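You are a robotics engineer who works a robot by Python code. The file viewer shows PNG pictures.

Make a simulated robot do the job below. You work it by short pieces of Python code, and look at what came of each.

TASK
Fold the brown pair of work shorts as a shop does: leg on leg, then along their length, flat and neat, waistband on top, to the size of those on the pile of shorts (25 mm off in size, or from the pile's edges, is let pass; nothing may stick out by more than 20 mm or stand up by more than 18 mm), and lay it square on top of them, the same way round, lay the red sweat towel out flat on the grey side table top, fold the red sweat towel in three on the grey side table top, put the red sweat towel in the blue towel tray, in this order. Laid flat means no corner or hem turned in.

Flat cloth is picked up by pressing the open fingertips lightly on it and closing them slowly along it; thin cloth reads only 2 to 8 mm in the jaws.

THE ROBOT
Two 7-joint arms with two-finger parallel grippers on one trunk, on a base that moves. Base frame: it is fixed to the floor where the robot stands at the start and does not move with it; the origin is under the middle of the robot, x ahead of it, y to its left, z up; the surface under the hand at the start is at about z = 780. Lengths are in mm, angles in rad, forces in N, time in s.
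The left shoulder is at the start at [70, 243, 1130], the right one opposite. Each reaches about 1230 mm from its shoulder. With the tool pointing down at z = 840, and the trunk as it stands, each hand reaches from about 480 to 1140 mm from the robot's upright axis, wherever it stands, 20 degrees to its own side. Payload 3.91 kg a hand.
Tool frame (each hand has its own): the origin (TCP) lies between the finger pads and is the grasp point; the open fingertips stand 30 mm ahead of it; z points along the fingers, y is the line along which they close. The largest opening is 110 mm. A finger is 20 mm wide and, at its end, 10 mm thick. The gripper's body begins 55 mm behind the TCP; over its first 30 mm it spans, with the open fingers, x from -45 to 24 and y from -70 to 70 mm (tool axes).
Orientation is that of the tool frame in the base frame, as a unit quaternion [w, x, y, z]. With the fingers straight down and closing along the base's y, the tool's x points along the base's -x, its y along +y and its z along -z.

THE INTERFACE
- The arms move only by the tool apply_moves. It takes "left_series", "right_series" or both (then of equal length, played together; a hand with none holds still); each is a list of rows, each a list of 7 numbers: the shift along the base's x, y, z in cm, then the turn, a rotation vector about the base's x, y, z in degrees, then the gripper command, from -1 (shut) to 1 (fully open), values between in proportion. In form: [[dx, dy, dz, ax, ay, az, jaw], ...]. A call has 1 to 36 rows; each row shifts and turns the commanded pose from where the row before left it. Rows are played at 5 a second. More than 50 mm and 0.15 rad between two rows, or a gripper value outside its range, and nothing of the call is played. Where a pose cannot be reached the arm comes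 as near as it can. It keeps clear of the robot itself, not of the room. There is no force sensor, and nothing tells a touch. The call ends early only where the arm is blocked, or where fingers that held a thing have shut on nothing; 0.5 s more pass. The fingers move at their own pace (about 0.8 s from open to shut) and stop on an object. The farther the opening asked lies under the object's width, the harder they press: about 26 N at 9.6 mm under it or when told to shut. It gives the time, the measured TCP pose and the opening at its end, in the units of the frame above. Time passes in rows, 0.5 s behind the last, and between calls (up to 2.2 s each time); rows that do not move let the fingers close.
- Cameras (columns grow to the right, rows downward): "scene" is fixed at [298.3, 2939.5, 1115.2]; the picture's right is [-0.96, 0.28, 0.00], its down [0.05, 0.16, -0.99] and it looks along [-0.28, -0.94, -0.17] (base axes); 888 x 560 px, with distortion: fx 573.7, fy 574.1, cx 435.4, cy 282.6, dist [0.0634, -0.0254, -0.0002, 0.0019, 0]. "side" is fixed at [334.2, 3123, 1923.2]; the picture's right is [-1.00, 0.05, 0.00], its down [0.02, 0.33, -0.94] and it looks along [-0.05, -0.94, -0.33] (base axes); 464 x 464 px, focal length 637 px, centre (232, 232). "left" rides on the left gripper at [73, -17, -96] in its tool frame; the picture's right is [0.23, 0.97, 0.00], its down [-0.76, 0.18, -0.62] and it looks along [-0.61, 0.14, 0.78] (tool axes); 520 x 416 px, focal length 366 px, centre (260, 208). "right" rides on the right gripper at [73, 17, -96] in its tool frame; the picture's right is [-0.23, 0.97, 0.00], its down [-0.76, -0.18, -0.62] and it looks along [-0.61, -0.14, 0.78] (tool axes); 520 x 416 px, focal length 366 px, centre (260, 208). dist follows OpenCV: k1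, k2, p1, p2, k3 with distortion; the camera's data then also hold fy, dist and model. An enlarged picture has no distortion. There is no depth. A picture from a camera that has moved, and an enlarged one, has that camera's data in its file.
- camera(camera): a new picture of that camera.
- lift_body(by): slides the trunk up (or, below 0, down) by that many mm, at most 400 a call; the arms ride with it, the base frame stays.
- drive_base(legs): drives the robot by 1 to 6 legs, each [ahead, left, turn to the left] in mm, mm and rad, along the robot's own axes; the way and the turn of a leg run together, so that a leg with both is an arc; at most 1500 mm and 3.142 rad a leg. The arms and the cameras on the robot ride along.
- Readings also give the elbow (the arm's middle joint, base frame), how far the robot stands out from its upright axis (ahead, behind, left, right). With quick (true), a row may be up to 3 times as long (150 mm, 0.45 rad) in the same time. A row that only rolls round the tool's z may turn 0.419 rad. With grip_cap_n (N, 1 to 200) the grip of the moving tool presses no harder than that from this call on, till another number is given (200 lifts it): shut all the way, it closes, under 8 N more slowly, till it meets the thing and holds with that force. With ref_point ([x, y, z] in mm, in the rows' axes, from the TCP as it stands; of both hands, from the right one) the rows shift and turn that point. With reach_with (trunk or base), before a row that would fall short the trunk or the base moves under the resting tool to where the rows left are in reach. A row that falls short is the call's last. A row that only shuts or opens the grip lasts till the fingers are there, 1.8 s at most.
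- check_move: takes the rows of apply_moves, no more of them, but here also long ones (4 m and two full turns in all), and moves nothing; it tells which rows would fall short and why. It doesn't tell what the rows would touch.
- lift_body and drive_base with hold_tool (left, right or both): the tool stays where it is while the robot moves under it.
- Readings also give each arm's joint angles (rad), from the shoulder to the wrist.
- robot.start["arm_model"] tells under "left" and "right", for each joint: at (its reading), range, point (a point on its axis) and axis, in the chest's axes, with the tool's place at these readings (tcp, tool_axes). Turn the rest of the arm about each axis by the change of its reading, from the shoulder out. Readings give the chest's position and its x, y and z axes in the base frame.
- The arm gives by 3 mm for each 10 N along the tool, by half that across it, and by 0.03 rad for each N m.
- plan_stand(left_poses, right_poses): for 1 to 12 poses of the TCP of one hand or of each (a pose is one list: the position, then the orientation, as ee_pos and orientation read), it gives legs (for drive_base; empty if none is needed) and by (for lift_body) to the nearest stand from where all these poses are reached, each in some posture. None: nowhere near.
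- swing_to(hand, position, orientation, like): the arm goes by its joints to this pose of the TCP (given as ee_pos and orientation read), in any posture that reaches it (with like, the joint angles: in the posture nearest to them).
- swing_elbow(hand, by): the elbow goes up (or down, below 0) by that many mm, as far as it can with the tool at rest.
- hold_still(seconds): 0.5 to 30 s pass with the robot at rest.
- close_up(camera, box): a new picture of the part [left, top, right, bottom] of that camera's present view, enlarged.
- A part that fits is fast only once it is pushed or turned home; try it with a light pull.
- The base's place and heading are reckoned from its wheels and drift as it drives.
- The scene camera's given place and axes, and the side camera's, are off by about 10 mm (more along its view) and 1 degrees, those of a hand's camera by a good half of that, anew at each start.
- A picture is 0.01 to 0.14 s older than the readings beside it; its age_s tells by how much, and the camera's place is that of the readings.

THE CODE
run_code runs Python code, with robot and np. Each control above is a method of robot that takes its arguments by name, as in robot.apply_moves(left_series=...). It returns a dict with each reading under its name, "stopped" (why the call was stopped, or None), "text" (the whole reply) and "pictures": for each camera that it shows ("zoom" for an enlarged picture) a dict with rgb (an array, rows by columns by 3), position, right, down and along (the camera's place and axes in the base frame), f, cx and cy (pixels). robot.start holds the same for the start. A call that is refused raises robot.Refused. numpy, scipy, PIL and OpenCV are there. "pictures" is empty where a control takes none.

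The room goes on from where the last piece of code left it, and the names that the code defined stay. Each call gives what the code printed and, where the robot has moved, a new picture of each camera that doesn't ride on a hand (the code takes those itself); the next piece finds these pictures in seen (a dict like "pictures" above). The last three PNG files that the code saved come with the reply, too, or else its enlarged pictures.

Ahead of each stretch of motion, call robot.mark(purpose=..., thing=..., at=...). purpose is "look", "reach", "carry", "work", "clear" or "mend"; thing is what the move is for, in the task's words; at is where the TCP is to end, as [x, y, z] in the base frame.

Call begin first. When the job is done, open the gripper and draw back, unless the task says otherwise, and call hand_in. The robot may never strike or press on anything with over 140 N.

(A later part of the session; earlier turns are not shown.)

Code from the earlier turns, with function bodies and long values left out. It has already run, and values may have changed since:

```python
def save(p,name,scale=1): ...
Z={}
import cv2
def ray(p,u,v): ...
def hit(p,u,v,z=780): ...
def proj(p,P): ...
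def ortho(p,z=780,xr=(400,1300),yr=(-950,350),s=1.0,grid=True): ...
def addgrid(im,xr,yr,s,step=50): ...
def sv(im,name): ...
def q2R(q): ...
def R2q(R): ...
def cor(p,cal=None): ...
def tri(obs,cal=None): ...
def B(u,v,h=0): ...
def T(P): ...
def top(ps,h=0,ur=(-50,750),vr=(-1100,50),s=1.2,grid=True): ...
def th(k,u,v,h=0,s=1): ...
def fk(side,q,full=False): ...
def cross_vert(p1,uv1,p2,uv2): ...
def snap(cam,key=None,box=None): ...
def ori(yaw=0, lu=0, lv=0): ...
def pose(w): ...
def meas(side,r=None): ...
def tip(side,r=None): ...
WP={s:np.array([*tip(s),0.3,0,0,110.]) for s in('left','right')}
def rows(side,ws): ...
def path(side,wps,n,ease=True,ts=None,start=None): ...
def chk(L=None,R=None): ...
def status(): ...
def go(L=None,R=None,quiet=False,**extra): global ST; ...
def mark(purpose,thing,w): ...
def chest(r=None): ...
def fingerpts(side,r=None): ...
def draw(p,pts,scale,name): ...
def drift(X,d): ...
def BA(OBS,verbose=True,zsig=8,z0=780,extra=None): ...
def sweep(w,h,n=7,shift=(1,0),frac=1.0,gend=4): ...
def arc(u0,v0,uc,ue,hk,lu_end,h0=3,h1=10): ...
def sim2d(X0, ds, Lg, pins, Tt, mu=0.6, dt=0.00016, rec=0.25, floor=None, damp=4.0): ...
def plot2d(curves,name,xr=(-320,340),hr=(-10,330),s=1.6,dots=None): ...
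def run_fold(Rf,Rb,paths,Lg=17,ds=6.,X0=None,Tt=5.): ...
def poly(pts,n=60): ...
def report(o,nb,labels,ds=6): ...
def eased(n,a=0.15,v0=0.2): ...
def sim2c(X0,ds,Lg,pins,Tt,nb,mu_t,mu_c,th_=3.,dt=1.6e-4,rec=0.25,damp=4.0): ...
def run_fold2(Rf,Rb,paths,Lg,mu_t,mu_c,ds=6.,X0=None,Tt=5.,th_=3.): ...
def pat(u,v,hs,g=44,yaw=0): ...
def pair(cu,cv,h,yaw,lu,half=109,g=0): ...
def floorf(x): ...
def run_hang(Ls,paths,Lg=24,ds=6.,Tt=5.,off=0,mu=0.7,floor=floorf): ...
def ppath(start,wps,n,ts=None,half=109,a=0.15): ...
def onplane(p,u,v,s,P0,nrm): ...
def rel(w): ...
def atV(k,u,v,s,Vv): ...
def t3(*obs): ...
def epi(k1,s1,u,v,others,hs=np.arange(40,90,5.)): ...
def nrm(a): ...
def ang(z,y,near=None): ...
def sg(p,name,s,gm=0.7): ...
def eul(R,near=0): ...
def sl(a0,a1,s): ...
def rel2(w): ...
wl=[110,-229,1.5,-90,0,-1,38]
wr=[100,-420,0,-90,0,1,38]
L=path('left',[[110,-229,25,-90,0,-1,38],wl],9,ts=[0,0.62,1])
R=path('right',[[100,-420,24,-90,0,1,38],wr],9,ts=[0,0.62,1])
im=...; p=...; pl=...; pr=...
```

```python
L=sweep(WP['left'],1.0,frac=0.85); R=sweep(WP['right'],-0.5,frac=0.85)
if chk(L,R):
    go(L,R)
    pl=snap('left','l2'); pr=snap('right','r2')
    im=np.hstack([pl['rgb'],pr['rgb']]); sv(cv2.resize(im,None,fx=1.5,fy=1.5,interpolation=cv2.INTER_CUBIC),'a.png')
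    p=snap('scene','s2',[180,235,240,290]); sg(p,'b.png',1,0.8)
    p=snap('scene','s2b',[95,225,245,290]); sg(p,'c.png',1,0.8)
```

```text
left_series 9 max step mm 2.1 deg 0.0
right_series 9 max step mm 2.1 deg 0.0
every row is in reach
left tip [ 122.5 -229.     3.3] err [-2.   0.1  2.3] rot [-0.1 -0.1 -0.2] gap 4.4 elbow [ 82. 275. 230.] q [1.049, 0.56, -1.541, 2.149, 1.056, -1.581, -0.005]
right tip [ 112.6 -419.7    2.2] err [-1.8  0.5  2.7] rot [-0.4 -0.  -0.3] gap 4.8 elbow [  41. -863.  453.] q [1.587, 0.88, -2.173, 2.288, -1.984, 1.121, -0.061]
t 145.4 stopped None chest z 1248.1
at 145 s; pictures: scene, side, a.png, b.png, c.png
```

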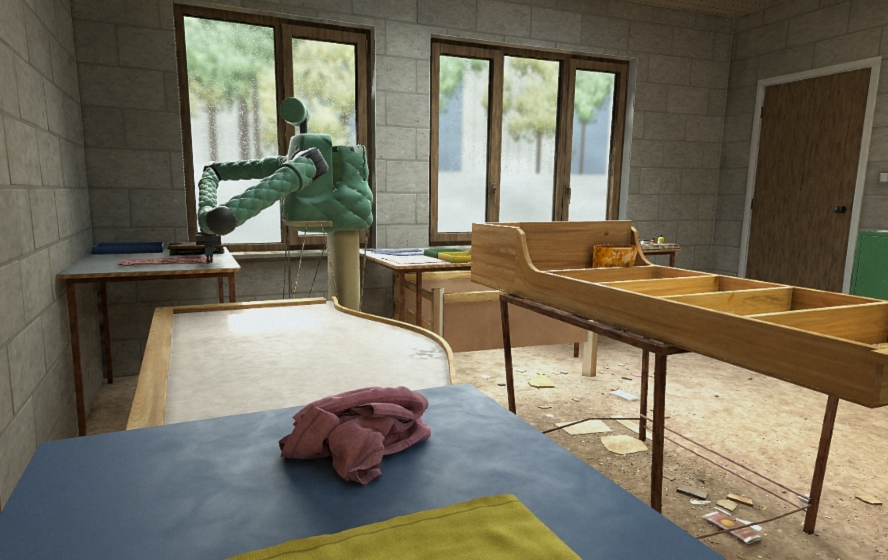

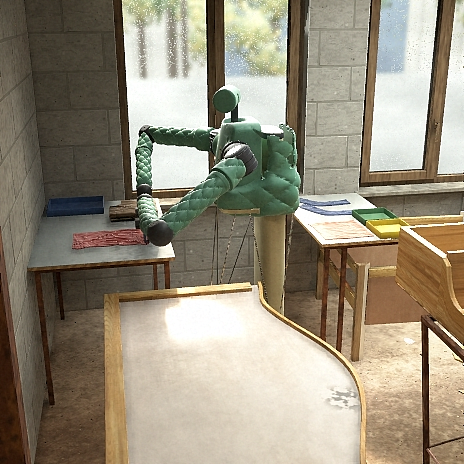

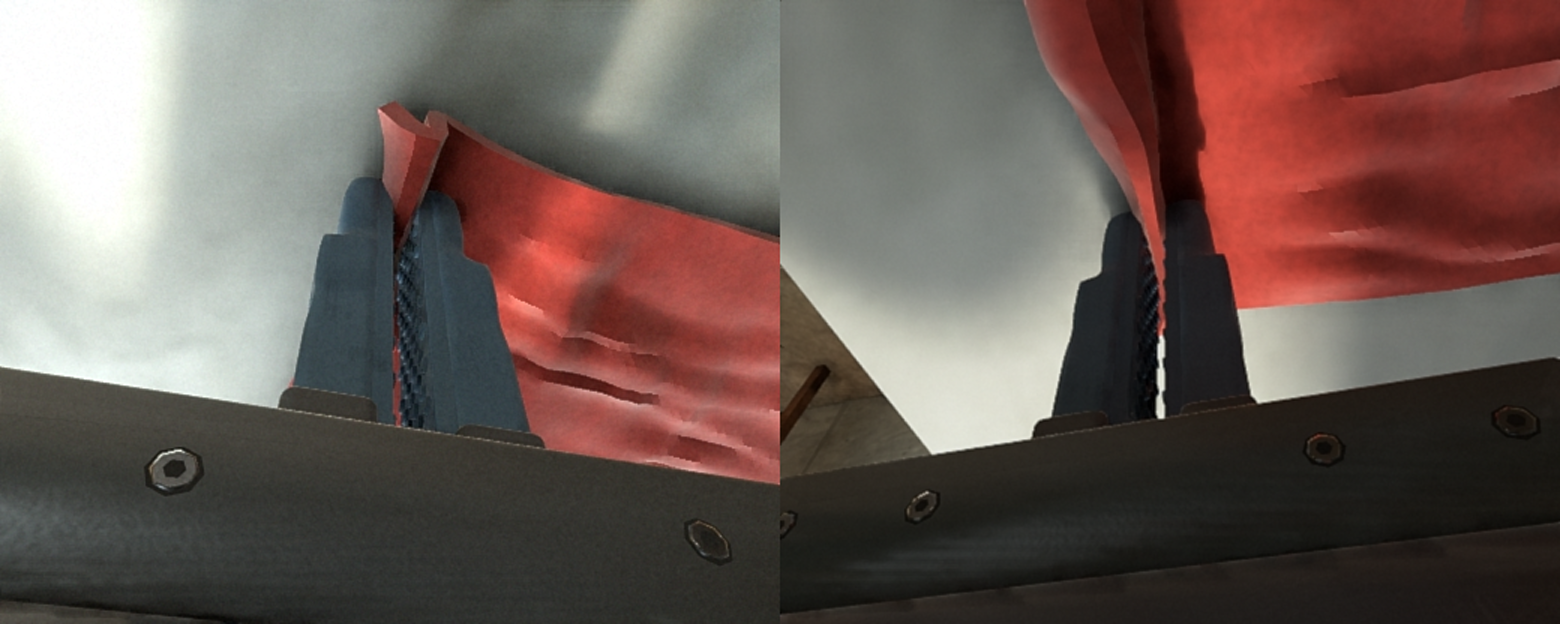

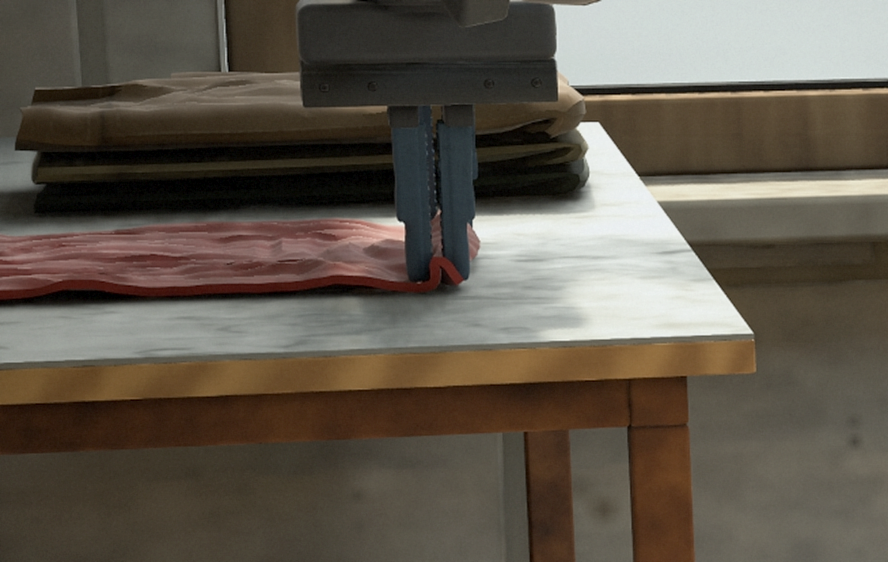

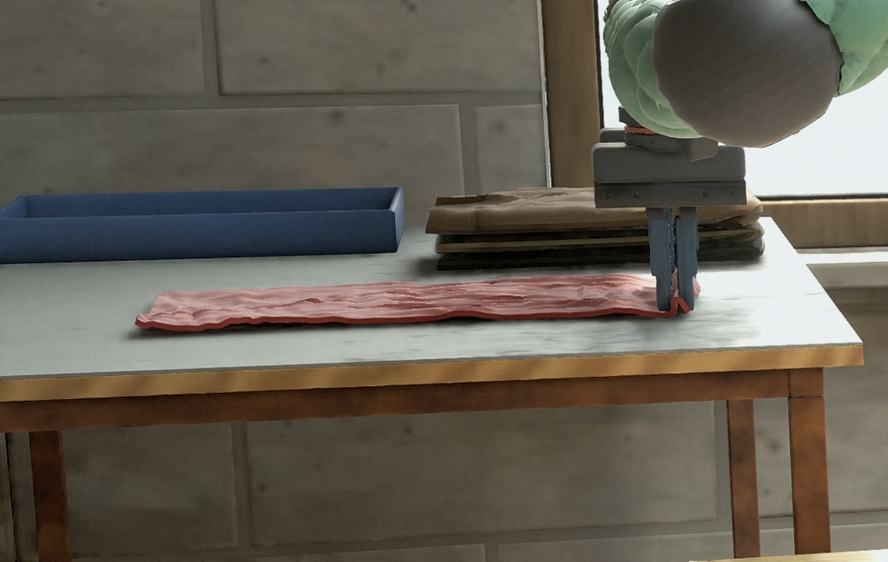

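```python
def foldpath(w0,uend,vend,hend,luend,n=20,sgn=1,lv=0):
    u0=w0[0]; c=(u0+uend+sgn*3)/2; Rr=abs(c-u0)
    k=[(-0.55*Rr,0.48*Rr,0),(-10,Rr-15,0.12),(25,Rr-25,0.4),(Rr-25,hend+22,0.85),(Rr-3,hend,1)]
    fr=[0.1,0.4,0.65,0.92,1]
    wps=[[c+sgn*x,w0[1]+(vend-w0[1])*f,h,w0[3],luend*l,lv,0] for (x,h,l),f in zip(k,fr)]
    return wps
wl=foldpath(WP['left'],324,-240,13,-40,lv=-1); wr=foldpath(WP['right'],325,-427,11.5,-40,lv=1)
print(np.round(wl,1)); print(np.round(wr,1))
ts=[0,66,125,165,235,270]
L=path('left',wl,20,ts=ts); R=path('right',wr,20,ts=ts)
if chk(L,R):
    mark('work','red sweat towel',wl[-1]); go(L,R)
    pl=snap('left','l3'); pr=snap('right','r3')
    im=np.hstack([pl['rgb'],pr['rgb']]); sv(cv2.resize(im,None,fx=1.5,fy=1.5,interpolation=cv2.INTER_CUBIC),'a.png')
    p=snap('scene','s3',[115,232,215,290]); sg(p,'b.png',1.3,0.8)
    p=snap('side','d3',[65,200,143,278]); sg(p,'c.png',1.8,0.8)
```

```text
[[ 170.  -230.1   48.6  -90.     0.    -1.     0. ]
 [ 215.7 -233.4   86.3  -90.    -4.8   -1.     0. ]
 [ 250.7 -236.2   76.3  -90.   -16.    -1.     0. ]
 [ 302.  -239.1   35.   -90.   -34.    -1.     0. ]
 [ 324.  -240.    13.   -90.   -40.    -1.     0. ]]
[[ 162.5 -420.7   51.3  -90.     0.     1.     0. ]
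 [ 211.2 -422.8   91.8  -90.    -4.8    1.     0. ]
 [ 246.2 -424.6   81.8  -90.   -16.     1.     0. ]
 [ 303.  -426.4   33.5  -90.   -34.     1.     0. ]
 [ 325.  -427.    11.5  -90.   -40.     1.     0. ]]
left_series 20 max step mm 17.3 deg 4.7
right_series 20 max step mm 19.1 deg 4.7
every row is in reach
left tip [ 321.6 -239.5   12.9] err [-2.4  0.6 -0.1] rot [ 0.1 -0.2  0.1] gap 4.1 elbow [150. 158. 263.] q [1.161, 0.325, -1.456, 1.316, 1.784, -1.817, -0.552]
right tip [ 324.2 -426.9   11.4] err [-0.9  0.3 -0.1] rot [-0.2 -0.2  0.5] gap 4.4 elbow [ 138. -737.  424.] q [1.51, 0.588, -2.023, 1.435, -1.052, 1.567, -0.852]
t 150.0 stopped None chest z 1249.1
at 150 s; pictures: scene, side, a.png, b.png, c.png
```

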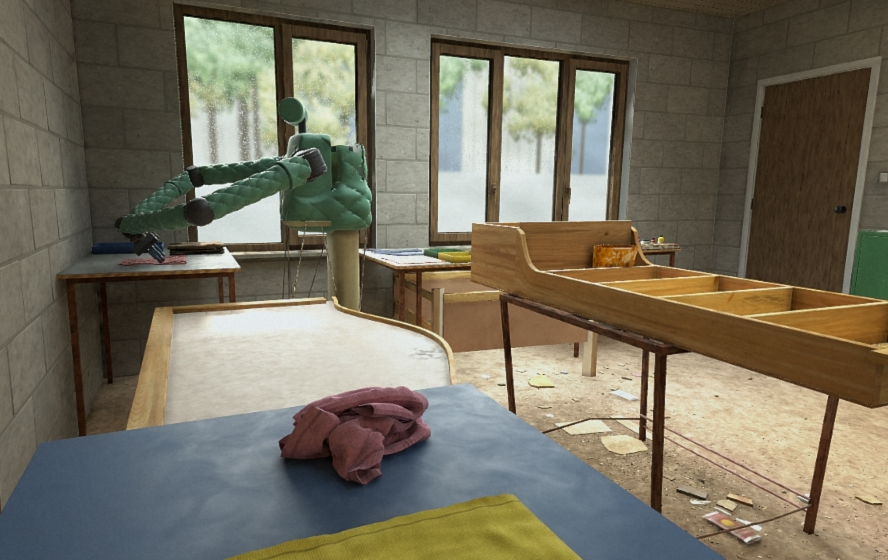

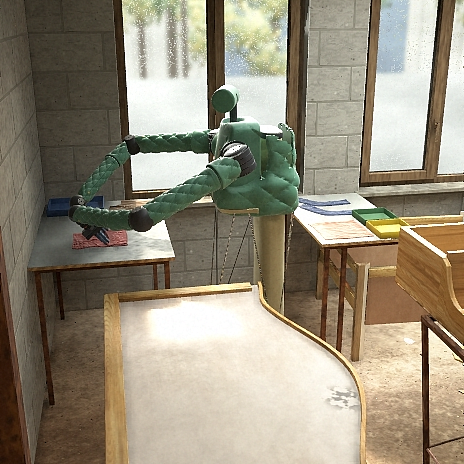

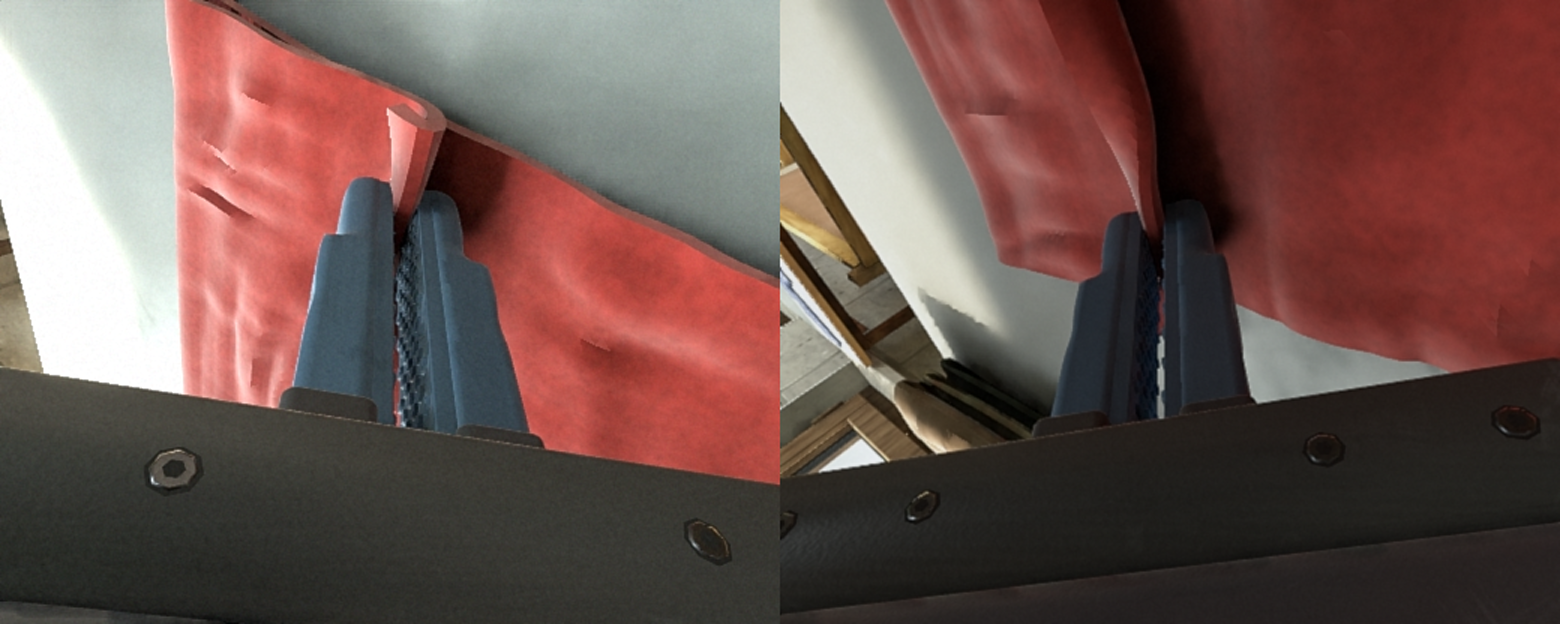

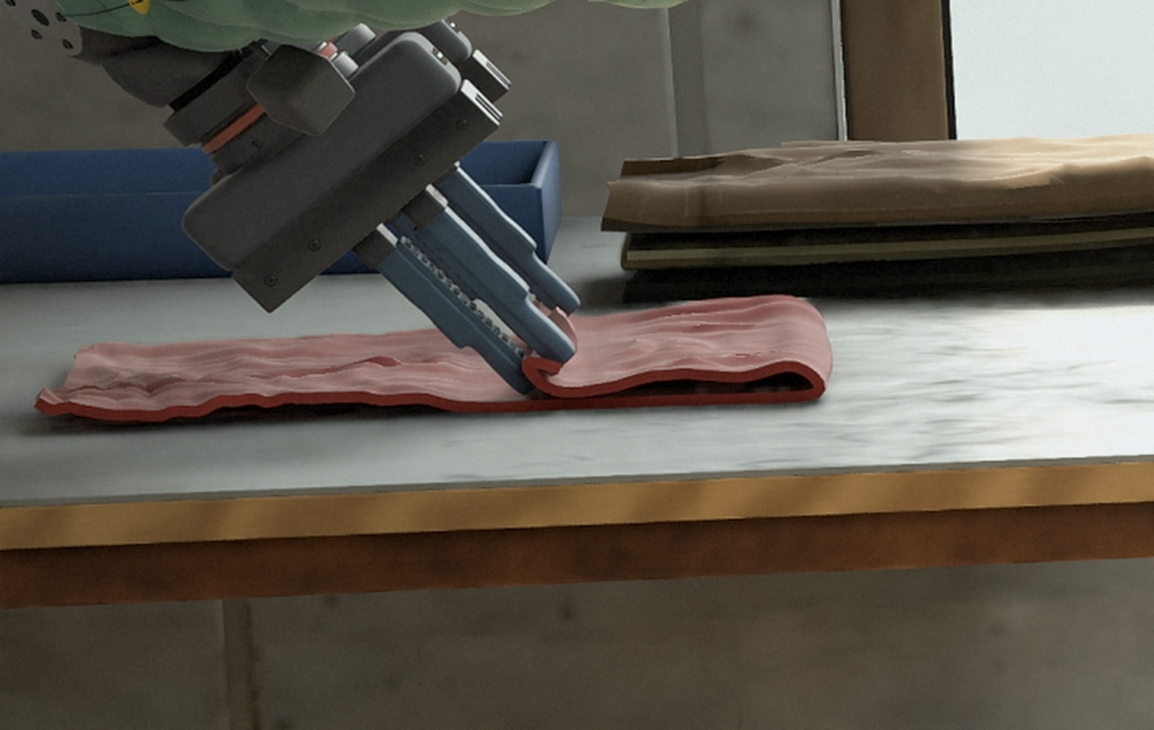

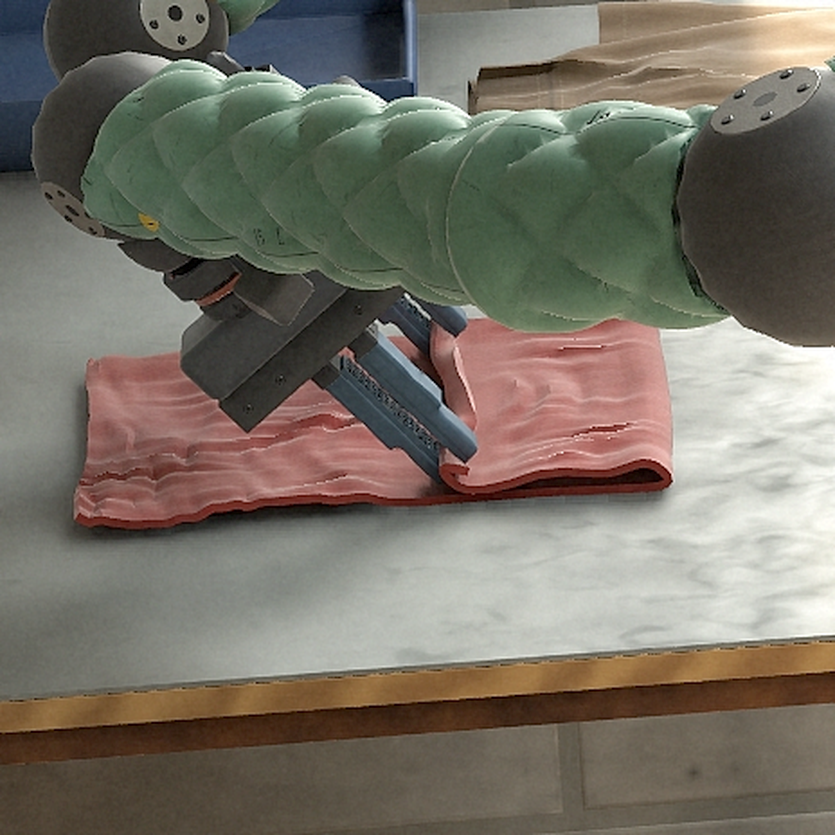

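```python
for nm,(u,v) in dict(crease=(826,383),creasetop=(790,362),far=(38,403),hook=(523,372),hem=(560,368),bottom=(570,398)).items(): print(nm,atV('s3',u,v,1.3,-219))
for nm,(u,v) in dict(crease=(673,478),far=(75,520),hook=(440,475)).items(): print(nm,atV('d3',u,v,1.8,-219), th('d3',u,v,6,1.8))
print('right crease',th('r3',997-780,260,8,1.5), th('d3',655,330,10,1.8))
sv(top([Z['l3']],8,(150,520),(-520,-150),2.2),'a.png')
sv(top([Z['r3']],8,(150,520),(-520,-150),2.2),'b.png')
```

```text
crease [ 221.3 -219.     7.1]
creasetop [ 234.1 -219.    16. ]
far [ 500.1 -219.    10.5]
hook [ 330.8 -219.    15.8]
hem [ 317.5 -219.    16.9]
bottom [ 314.6 -219.     4.8]
crease [ 221.6 -219.     3.7] [ 221.7 -212.6    6. ]
far [ 501.6 -219.     3.8] [ 501.2 -213.     6. ]
hook [ 331.1 -219.    13.5] [ 331.4 -239.8    6. ]
right crease [ 210.4 -464.3    8. ] [ 222.4 -422.1   10. ]
at 150 s; pictures: a.png, b.png
```

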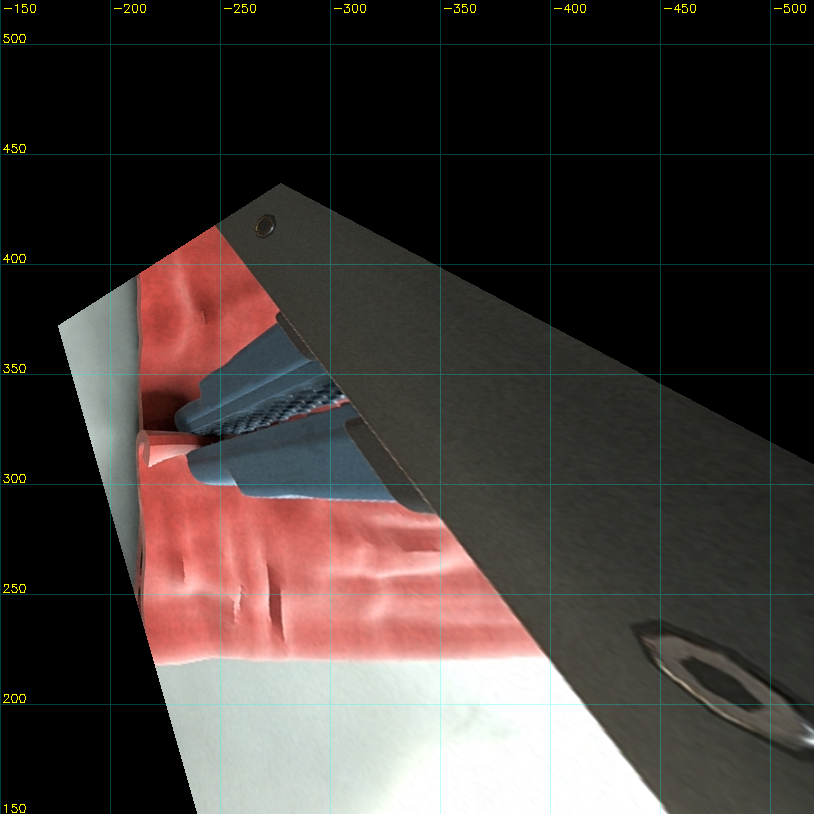

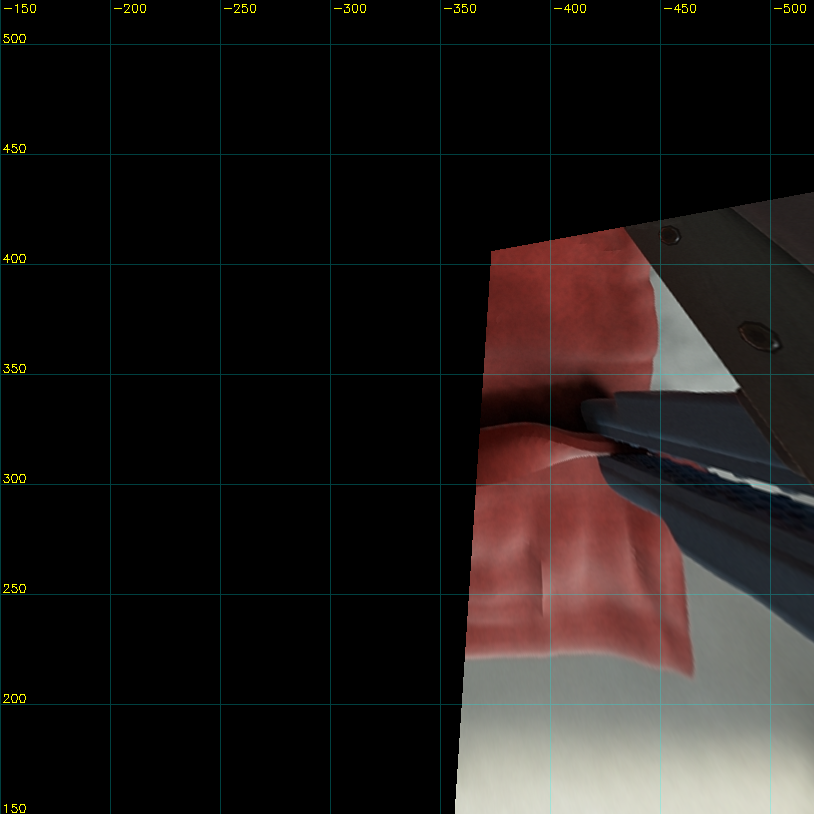

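```python
def release_fold(w,sgn=1,gend=50,adv=0):
    lu0=abs(w[4]); a=np.radians(lu0); uo=w[0]-sgn*2.2*np.cos(a); ho=w[2]+2.2*np.sin(a); out=[]
    for k,g,dh,du in((0.83,12,2.7,0),(0.63,20,3.7,0),(0.43,30,2.7,1),(0.23,gend-8,1,2),(0.07,gend,0,3),(0,gend,0,4)):
        a=np.radians(lu0*k)
        out.append([uo+sgn*(du*adv+g/2*np.cos(a)),w[1],ho+dh-g/2*np.sin(a),w[3],-sgn*lu0*k,w[5],g])
    return np.array(out)
L=release_fold(WP['left'],adv=0.5); R=release_fold(WP['right'],adv=0.5); print(L.round(1))
if chk(L,R):
    mark('clear','red sweat towel',L[-1]); go(L,R)
    pl=snap('left','l4'); pr=snap('right','r4')
    im=np.hstack([pl['rgb'],pr['rgb']]); sv(cv2.resize(im,None,fx=1.5,fy=1.5,interpolation=cv2.INTER_CUBIC),'a.png')
    p=snap('scene','s4',[115,232,215,290]); sg(p,'b.png',1.3,0.8)
    p=snap('side','d4',[65,200,143,278]); sg(p,'c.png',1.8,0.8)
```

```text
[[ 327.3 -240.    13.8  -90.   -33.2   -1.    12. ]
 [ 331.4 -240.    13.9  -90.   -25.2   -1.    20. ]
 [ 337.1 -240.    12.7  -90.   -17.2   -1.    30. ]
 [ 344.  -240.    12.1  -90.    -9.2   -1.    42. ]
 [ 348.8 -240.    13.2  -90.    -2.8   -1.    50. ]
 [ 349.3 -240.    14.4  -90.    -0.    -1.    50. ]]
left_series 6 max step mm 3.0 deg 8.0
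right_series 6 max step mm 3.0 deg 8.0
every row is in reach
left tip [ 347.5 -239.7   14.3] err [-1.9  0.5 -0.1] rot [-0.4 -0.2 -0.2] gap 50.7 elbow [139. 224. 298.] q [1.216, 0.454, -1.539, 1.682, 1.237, -1.456, -0.339]
right tip [ 349.8 -426.9   12.4] err [-0.4  0.2 -0.5] rot [-0.3  0.2  0. ] gap 50.3 elbow [  99. -799.  476.] q [1.628, 0.723, -2.098, 1.791, -1.639, 1.07, -0.494]
t 151.6 stopped None chest z 1250.7
at 152 s; pictures: scene, side, a.png, b.png, c.png
```

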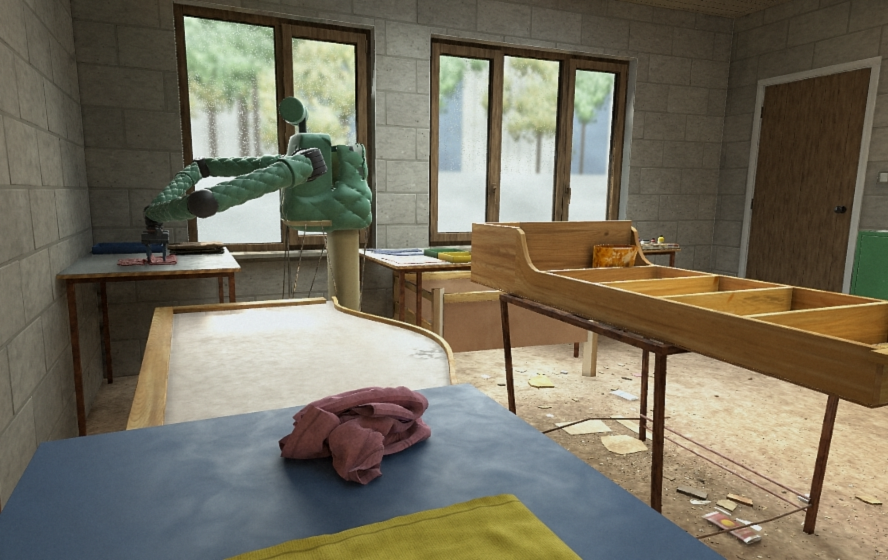

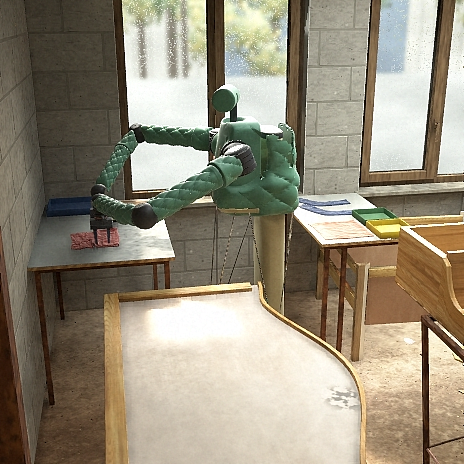

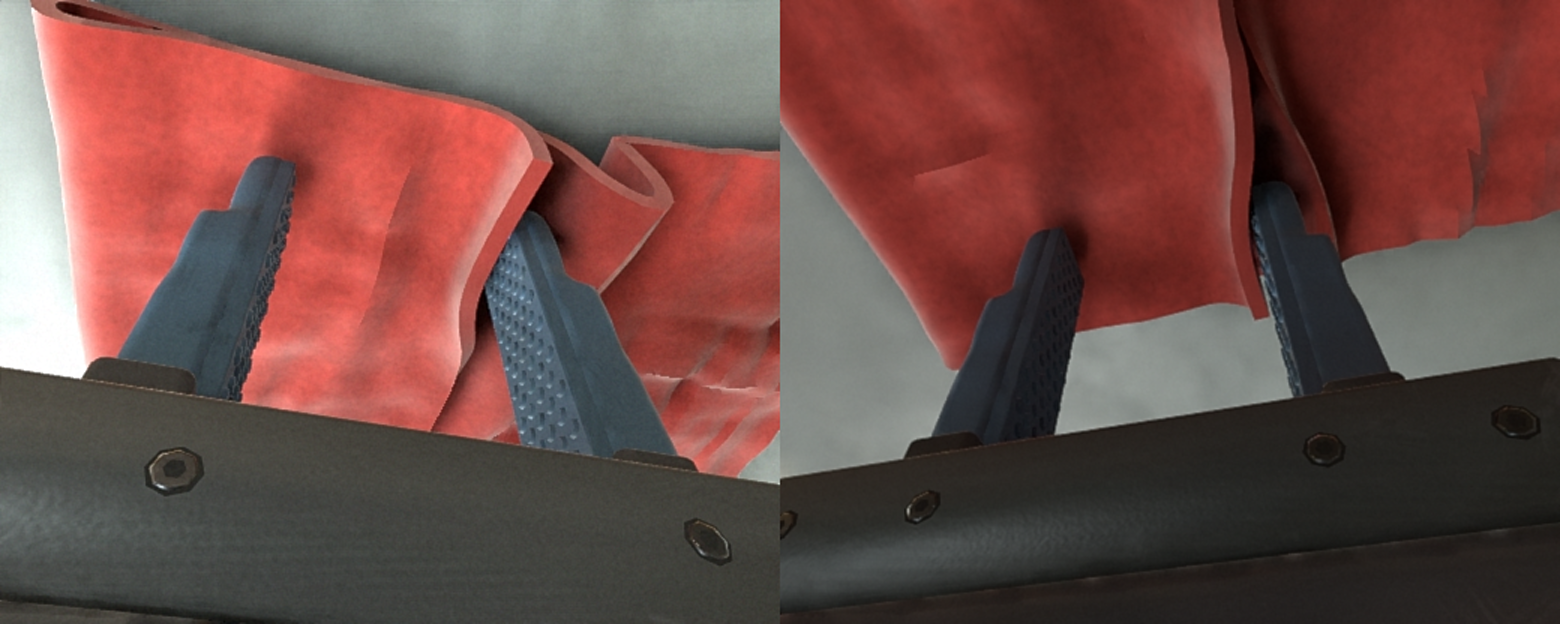

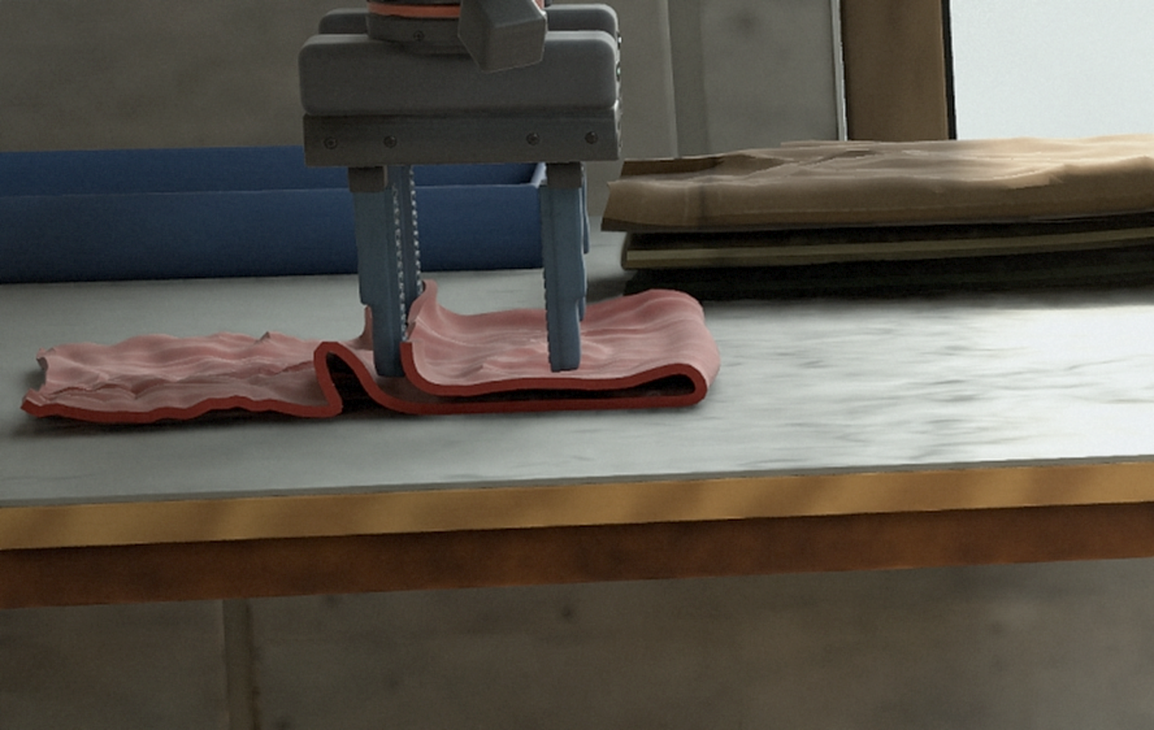

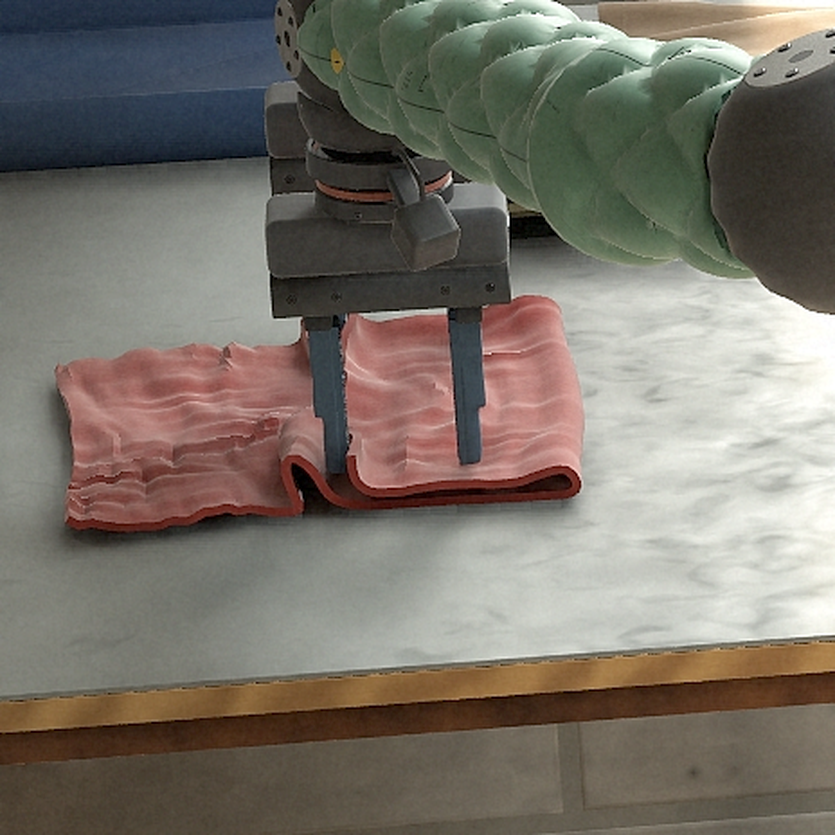

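```python
wl=[495,-240,75,-90,0,-1,42]; wr=[497,-427,75,-90,0,1,42]
def up(w,dh,du=0,g=None):
    o=list(w); o[2]+=dh; o[0]+=du
    if g is not None:o[6]=g
    return o
ts=[0,40,75,150,230]
L=path('left',[up(WP['left'],28,2),up(WP['left'],58,12),up(wl,12,-70,46),wl],11,ts=ts); R=path('right',[up(WP['right'],28,2),up(WP['right'],58,12),up(wr,12,-70,46),wr],11,ts=ts)
if chk(L,R):
    mark('reach','red sweat towel',wl); go(L,R)
    pl=snap('left','l5'); pr=snap('right','r5')
    im=np.hstack([pl['rgb'],pr['rgb']]); sv(cv2.resize(im,None,fx=1.5,fy=1.5,interpolation=cv2.INTER_CUBIC),'a.png')
    p=snap('scene','s5',[110,232,210,290]); sg(p,'b.png',1.3,0.8)
    p=snap('side','d5',[60,200,138,278]); sg(p,'c.png',1.8,0.8)
```

```text
left_series 11 max step mm 25.1 deg 0.0
right_series 11 max step mm 25.6 deg 0.0
every row is in reach
left tip [ 493.5 -239.8   74.4] err [-1.4  0.3 -0.6] rot [-0.2  0.1 -0.2] gap 41.5 elbow [175. 161. 341.] q [1.319, 0.33, -1.484, 1.323, 1.344, -1.494, -0.592]
right tip [ 496.6 -427.2   73.8] err [-0.3 -0.2 -1.2] rot [-0.   0.1  0. ] gap 41.1 elbow [ 138. -740.  490.] q [1.651, 0.595, -2.018, 1.44, -1.442, 1.164, -0.763]
t 154.3 stopped None chest z 1248.7
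at 154 s; pictures: scene, side, a.png, b.png, c.png
```

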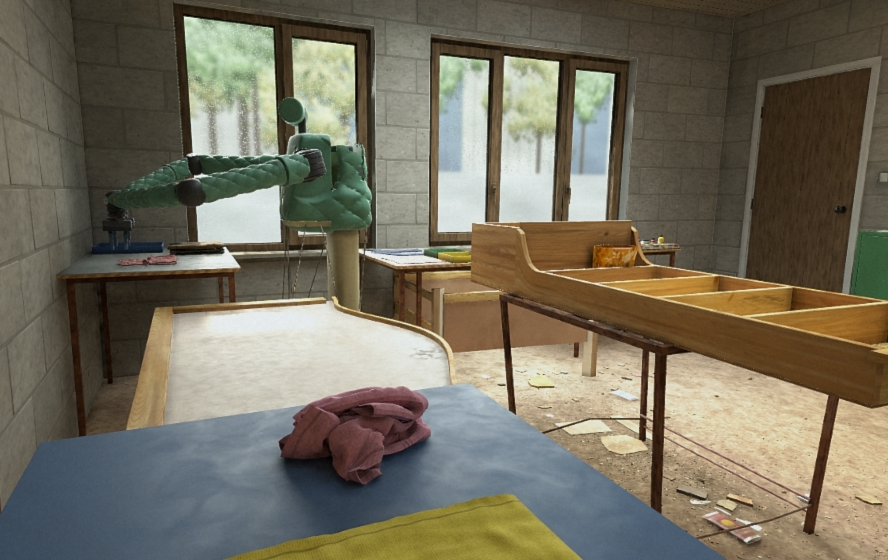

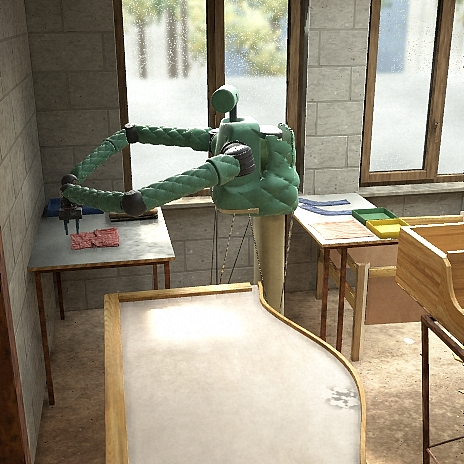

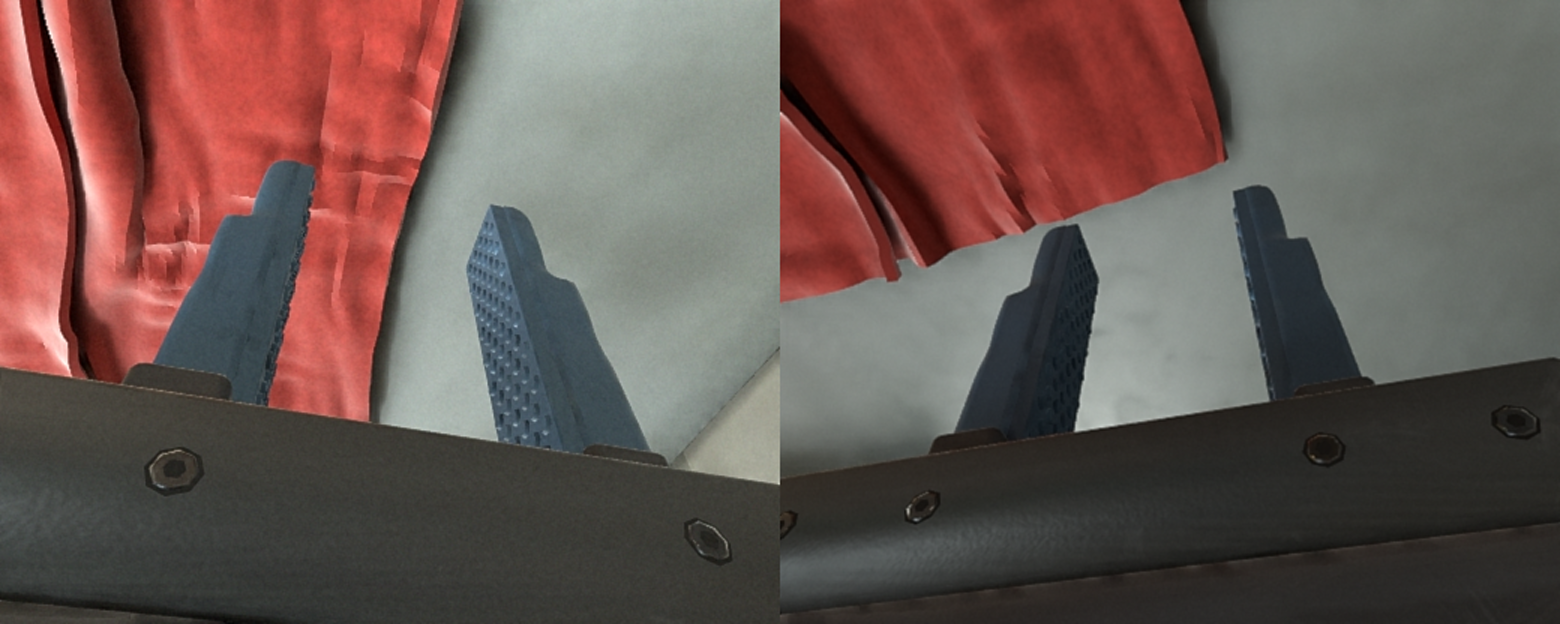

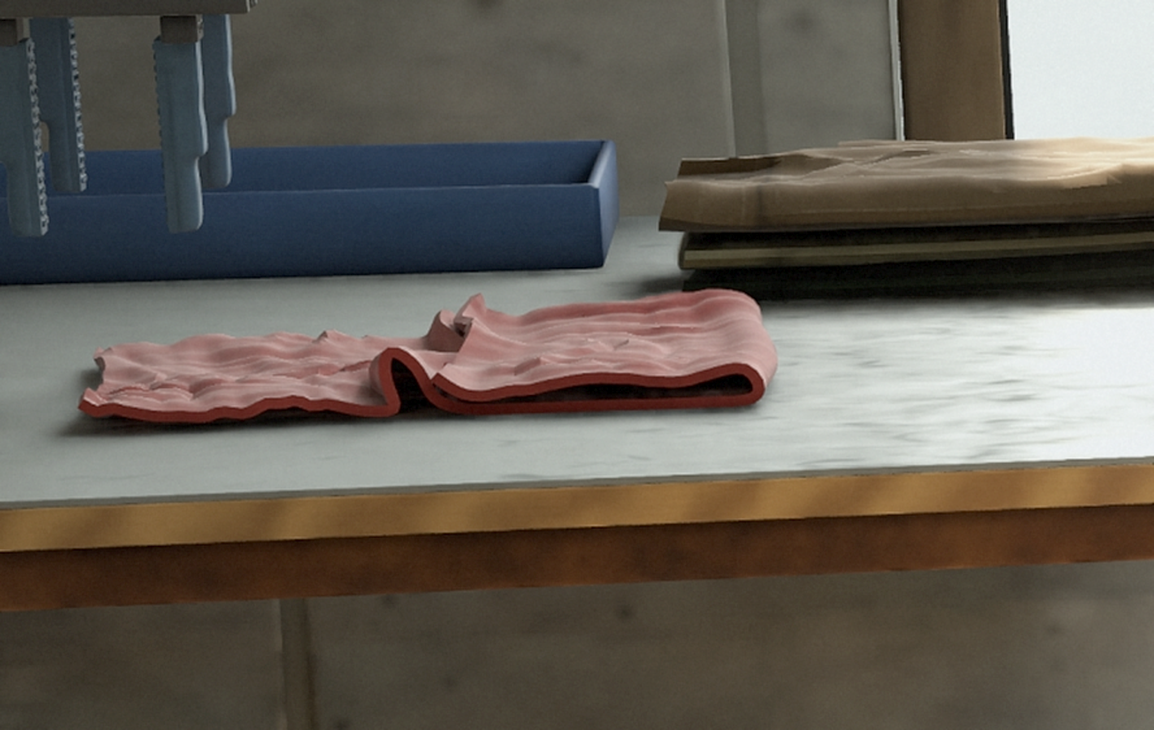

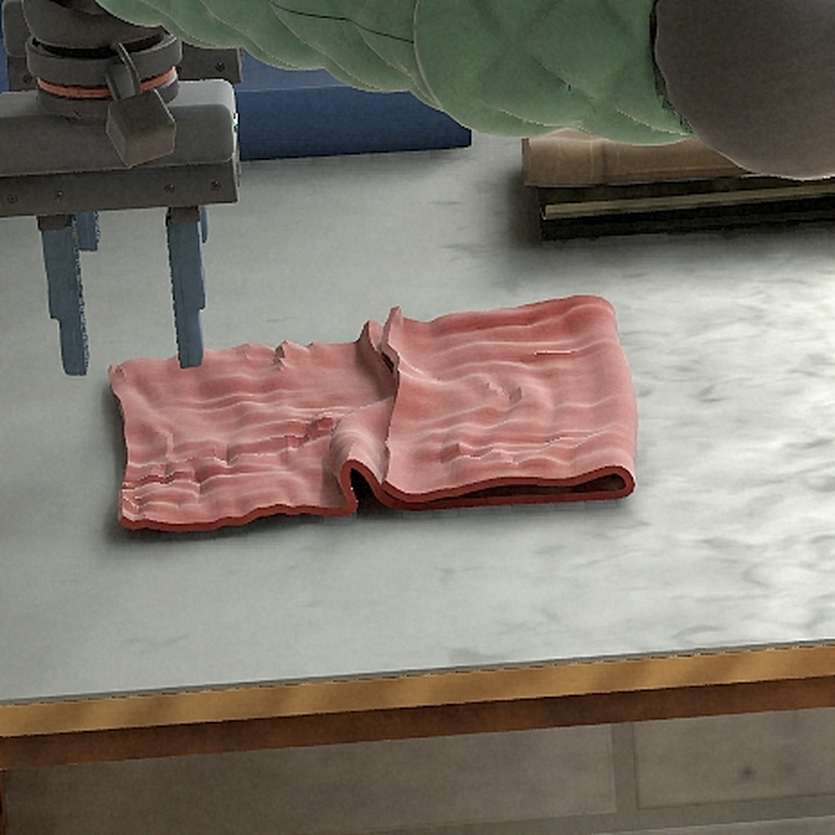

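```python
sv(top([Z['l5']],5,(300,600),(-520,-150),2.2),'a.png')
sv(top([Z['r5']],5,(300,600),(-520,-150),2.2),'b.png')
pts=[(80,407),(130,418),(190,415),(240,412),(262,404),(320,406),(370,412),(390,409),(393,395),(386,375),(386,358),(396,353),(412,367),(428,392),(445,406),(480,410),(600,408),(740,400),(760,392),(762,380),(745,368),(700,373),(640,382),(580,381),(520,391),(470,395),(450,390),(436,377)]
Pp=np.array([atV('s5',u,v,1.3,-214) for u,v in pts]); s=np.r_[0,np.cumsum(np.linalg.norm(np.diff(Pp,axis=0),axis=1))]
print(np.c_[Pp[:,[0,2]],s].round(1))
for nm,(u,v) in dict(farL=(118,520),farR=(108,370),creaseL=(634,485),creaseM=(636,410),creaseR=(612,305)).items(): print(nm, th('d5',u,v,7,1.8))
sv(top([Z['d5']],7,(200,600),(-520,-150),2.2),'c.png')
```

```text
[[505.    9.8   0. ]
 [488.3   4.8  17.4]
 [467.8   5.1  37.9]
 [450.6   5.6  55.1]
 [442.9   8.4  63.3]
 [422.9   6.8  83.4]
 [405.7   3.7 100.9]
 [398.7   4.6 107.9]
 [397.3  10.  113.5]
 [399.3  17.9 121.7]
 [398.8  24.6 128.4]
 [395.2  26.4 132.4]
 [390.   20.7 140.1]
 [385.   10.7 151.3]
 [379.4   5.  159.3]
 [367.2   2.9 171.7]
 [324.6   1.9 214.3]
 [274.2   3.  264.7]
 [266.8   5.9 272.6]
 [265.8  10.7 277.5]
 [271.7  15.7 285.3]
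 [288.   14.3 301.6]
 [309.8  11.6 323.6]
 [331.1  12.9 344.9]
 [352.6   9.8 366.7]
 [370.3   8.9 384.4]
 [377.3  11.2 391.8]
 [381.8  16.5 398.7]]
farL [ 505.9 -211.2    7. ]
farR [ 520.1 -431.1    7. ]
creaseL [ 265.6 -209.2    7. ]
creaseM [ 261.8 -316.5    7. ]
creaseR [ 269.6 -481.     7. ]
at 154 s; pictures: a.png, b.png, c.png
```

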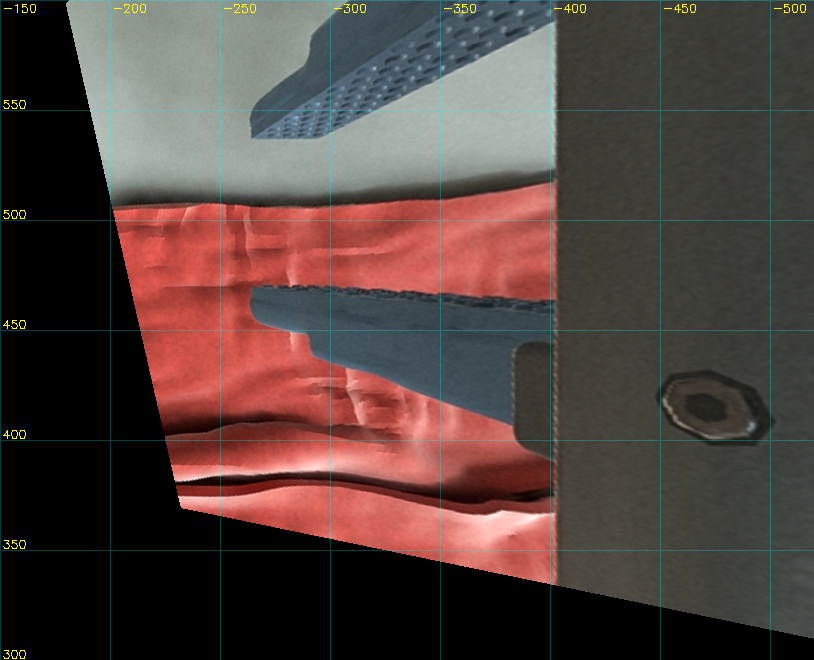

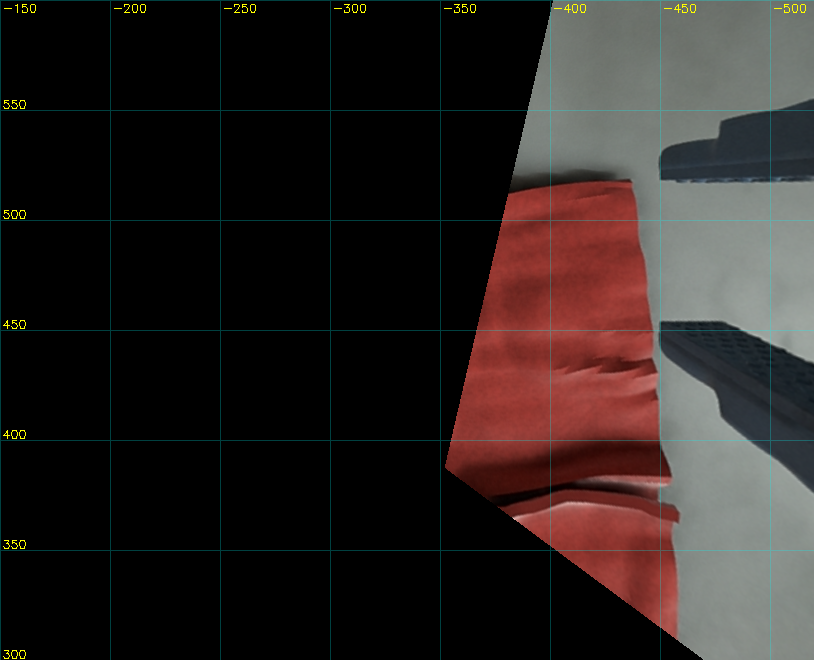

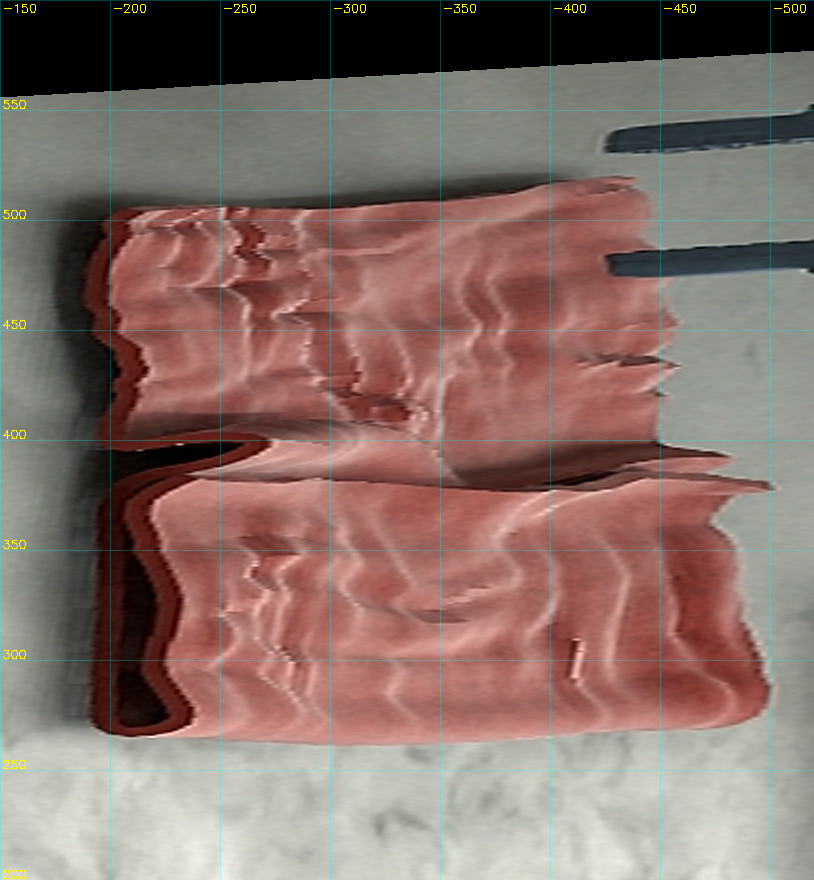

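```python
wl=[498,-232,1.5,-90,0,-3,38]; wr=[508,-414,0.3,-90,0,3,38]
L=path('left',[[498,-232.5,24,-90,0,-3,38],wl],7,ts=[0,0.55,1]); R=path('right',[[507.5,-415,23,-90,0,3,38],wr],7,ts=[0,0.55,1])
if chk(L,R):
    mark('reach','red sweat towel',wl); go(L,R)
    pl=snap('left','l6'); pr=snap('right','r6')
    im=np.hstack([pl['rgb'],pr['rgb']]); sv(cv2.resize(im,None,fx=1.5,fy=1.5,interpolation=cv2.INTER_CUBIC),'a.png')
    p=snap('scene','s6',[95,232,195,290]); sg(p,'b.png',1.3,0.8)
```

```text
left_series 7 max step mm 17.4 deg 0.8
right_series 7 max step mm 18.4 deg 0.8
every row is in reach
left tip [ 496.5 -231.5    3.6] err [-1.4  0.4  2.1] rot [0.1 0.  0.2] gap 38.8 elbow [165. 158. 301.] q [1.239, 0.326, -1.485, 1.264, 1.299, -1.408, -0.634]
right tip [ 507.9 -413.6    2.5] err [0.1 0.6 2.2] rot [-0.4  0.3  0. ] gap 38.4 elbow [ 150. -716.  441.] q [1.546, 0.545, -2.004, 1.337, -1.45, 1.098, -0.803]
t 156.2 stopped None chest z 1249.0
at 156 s; pictures: scene, side, a.png, b.png
```

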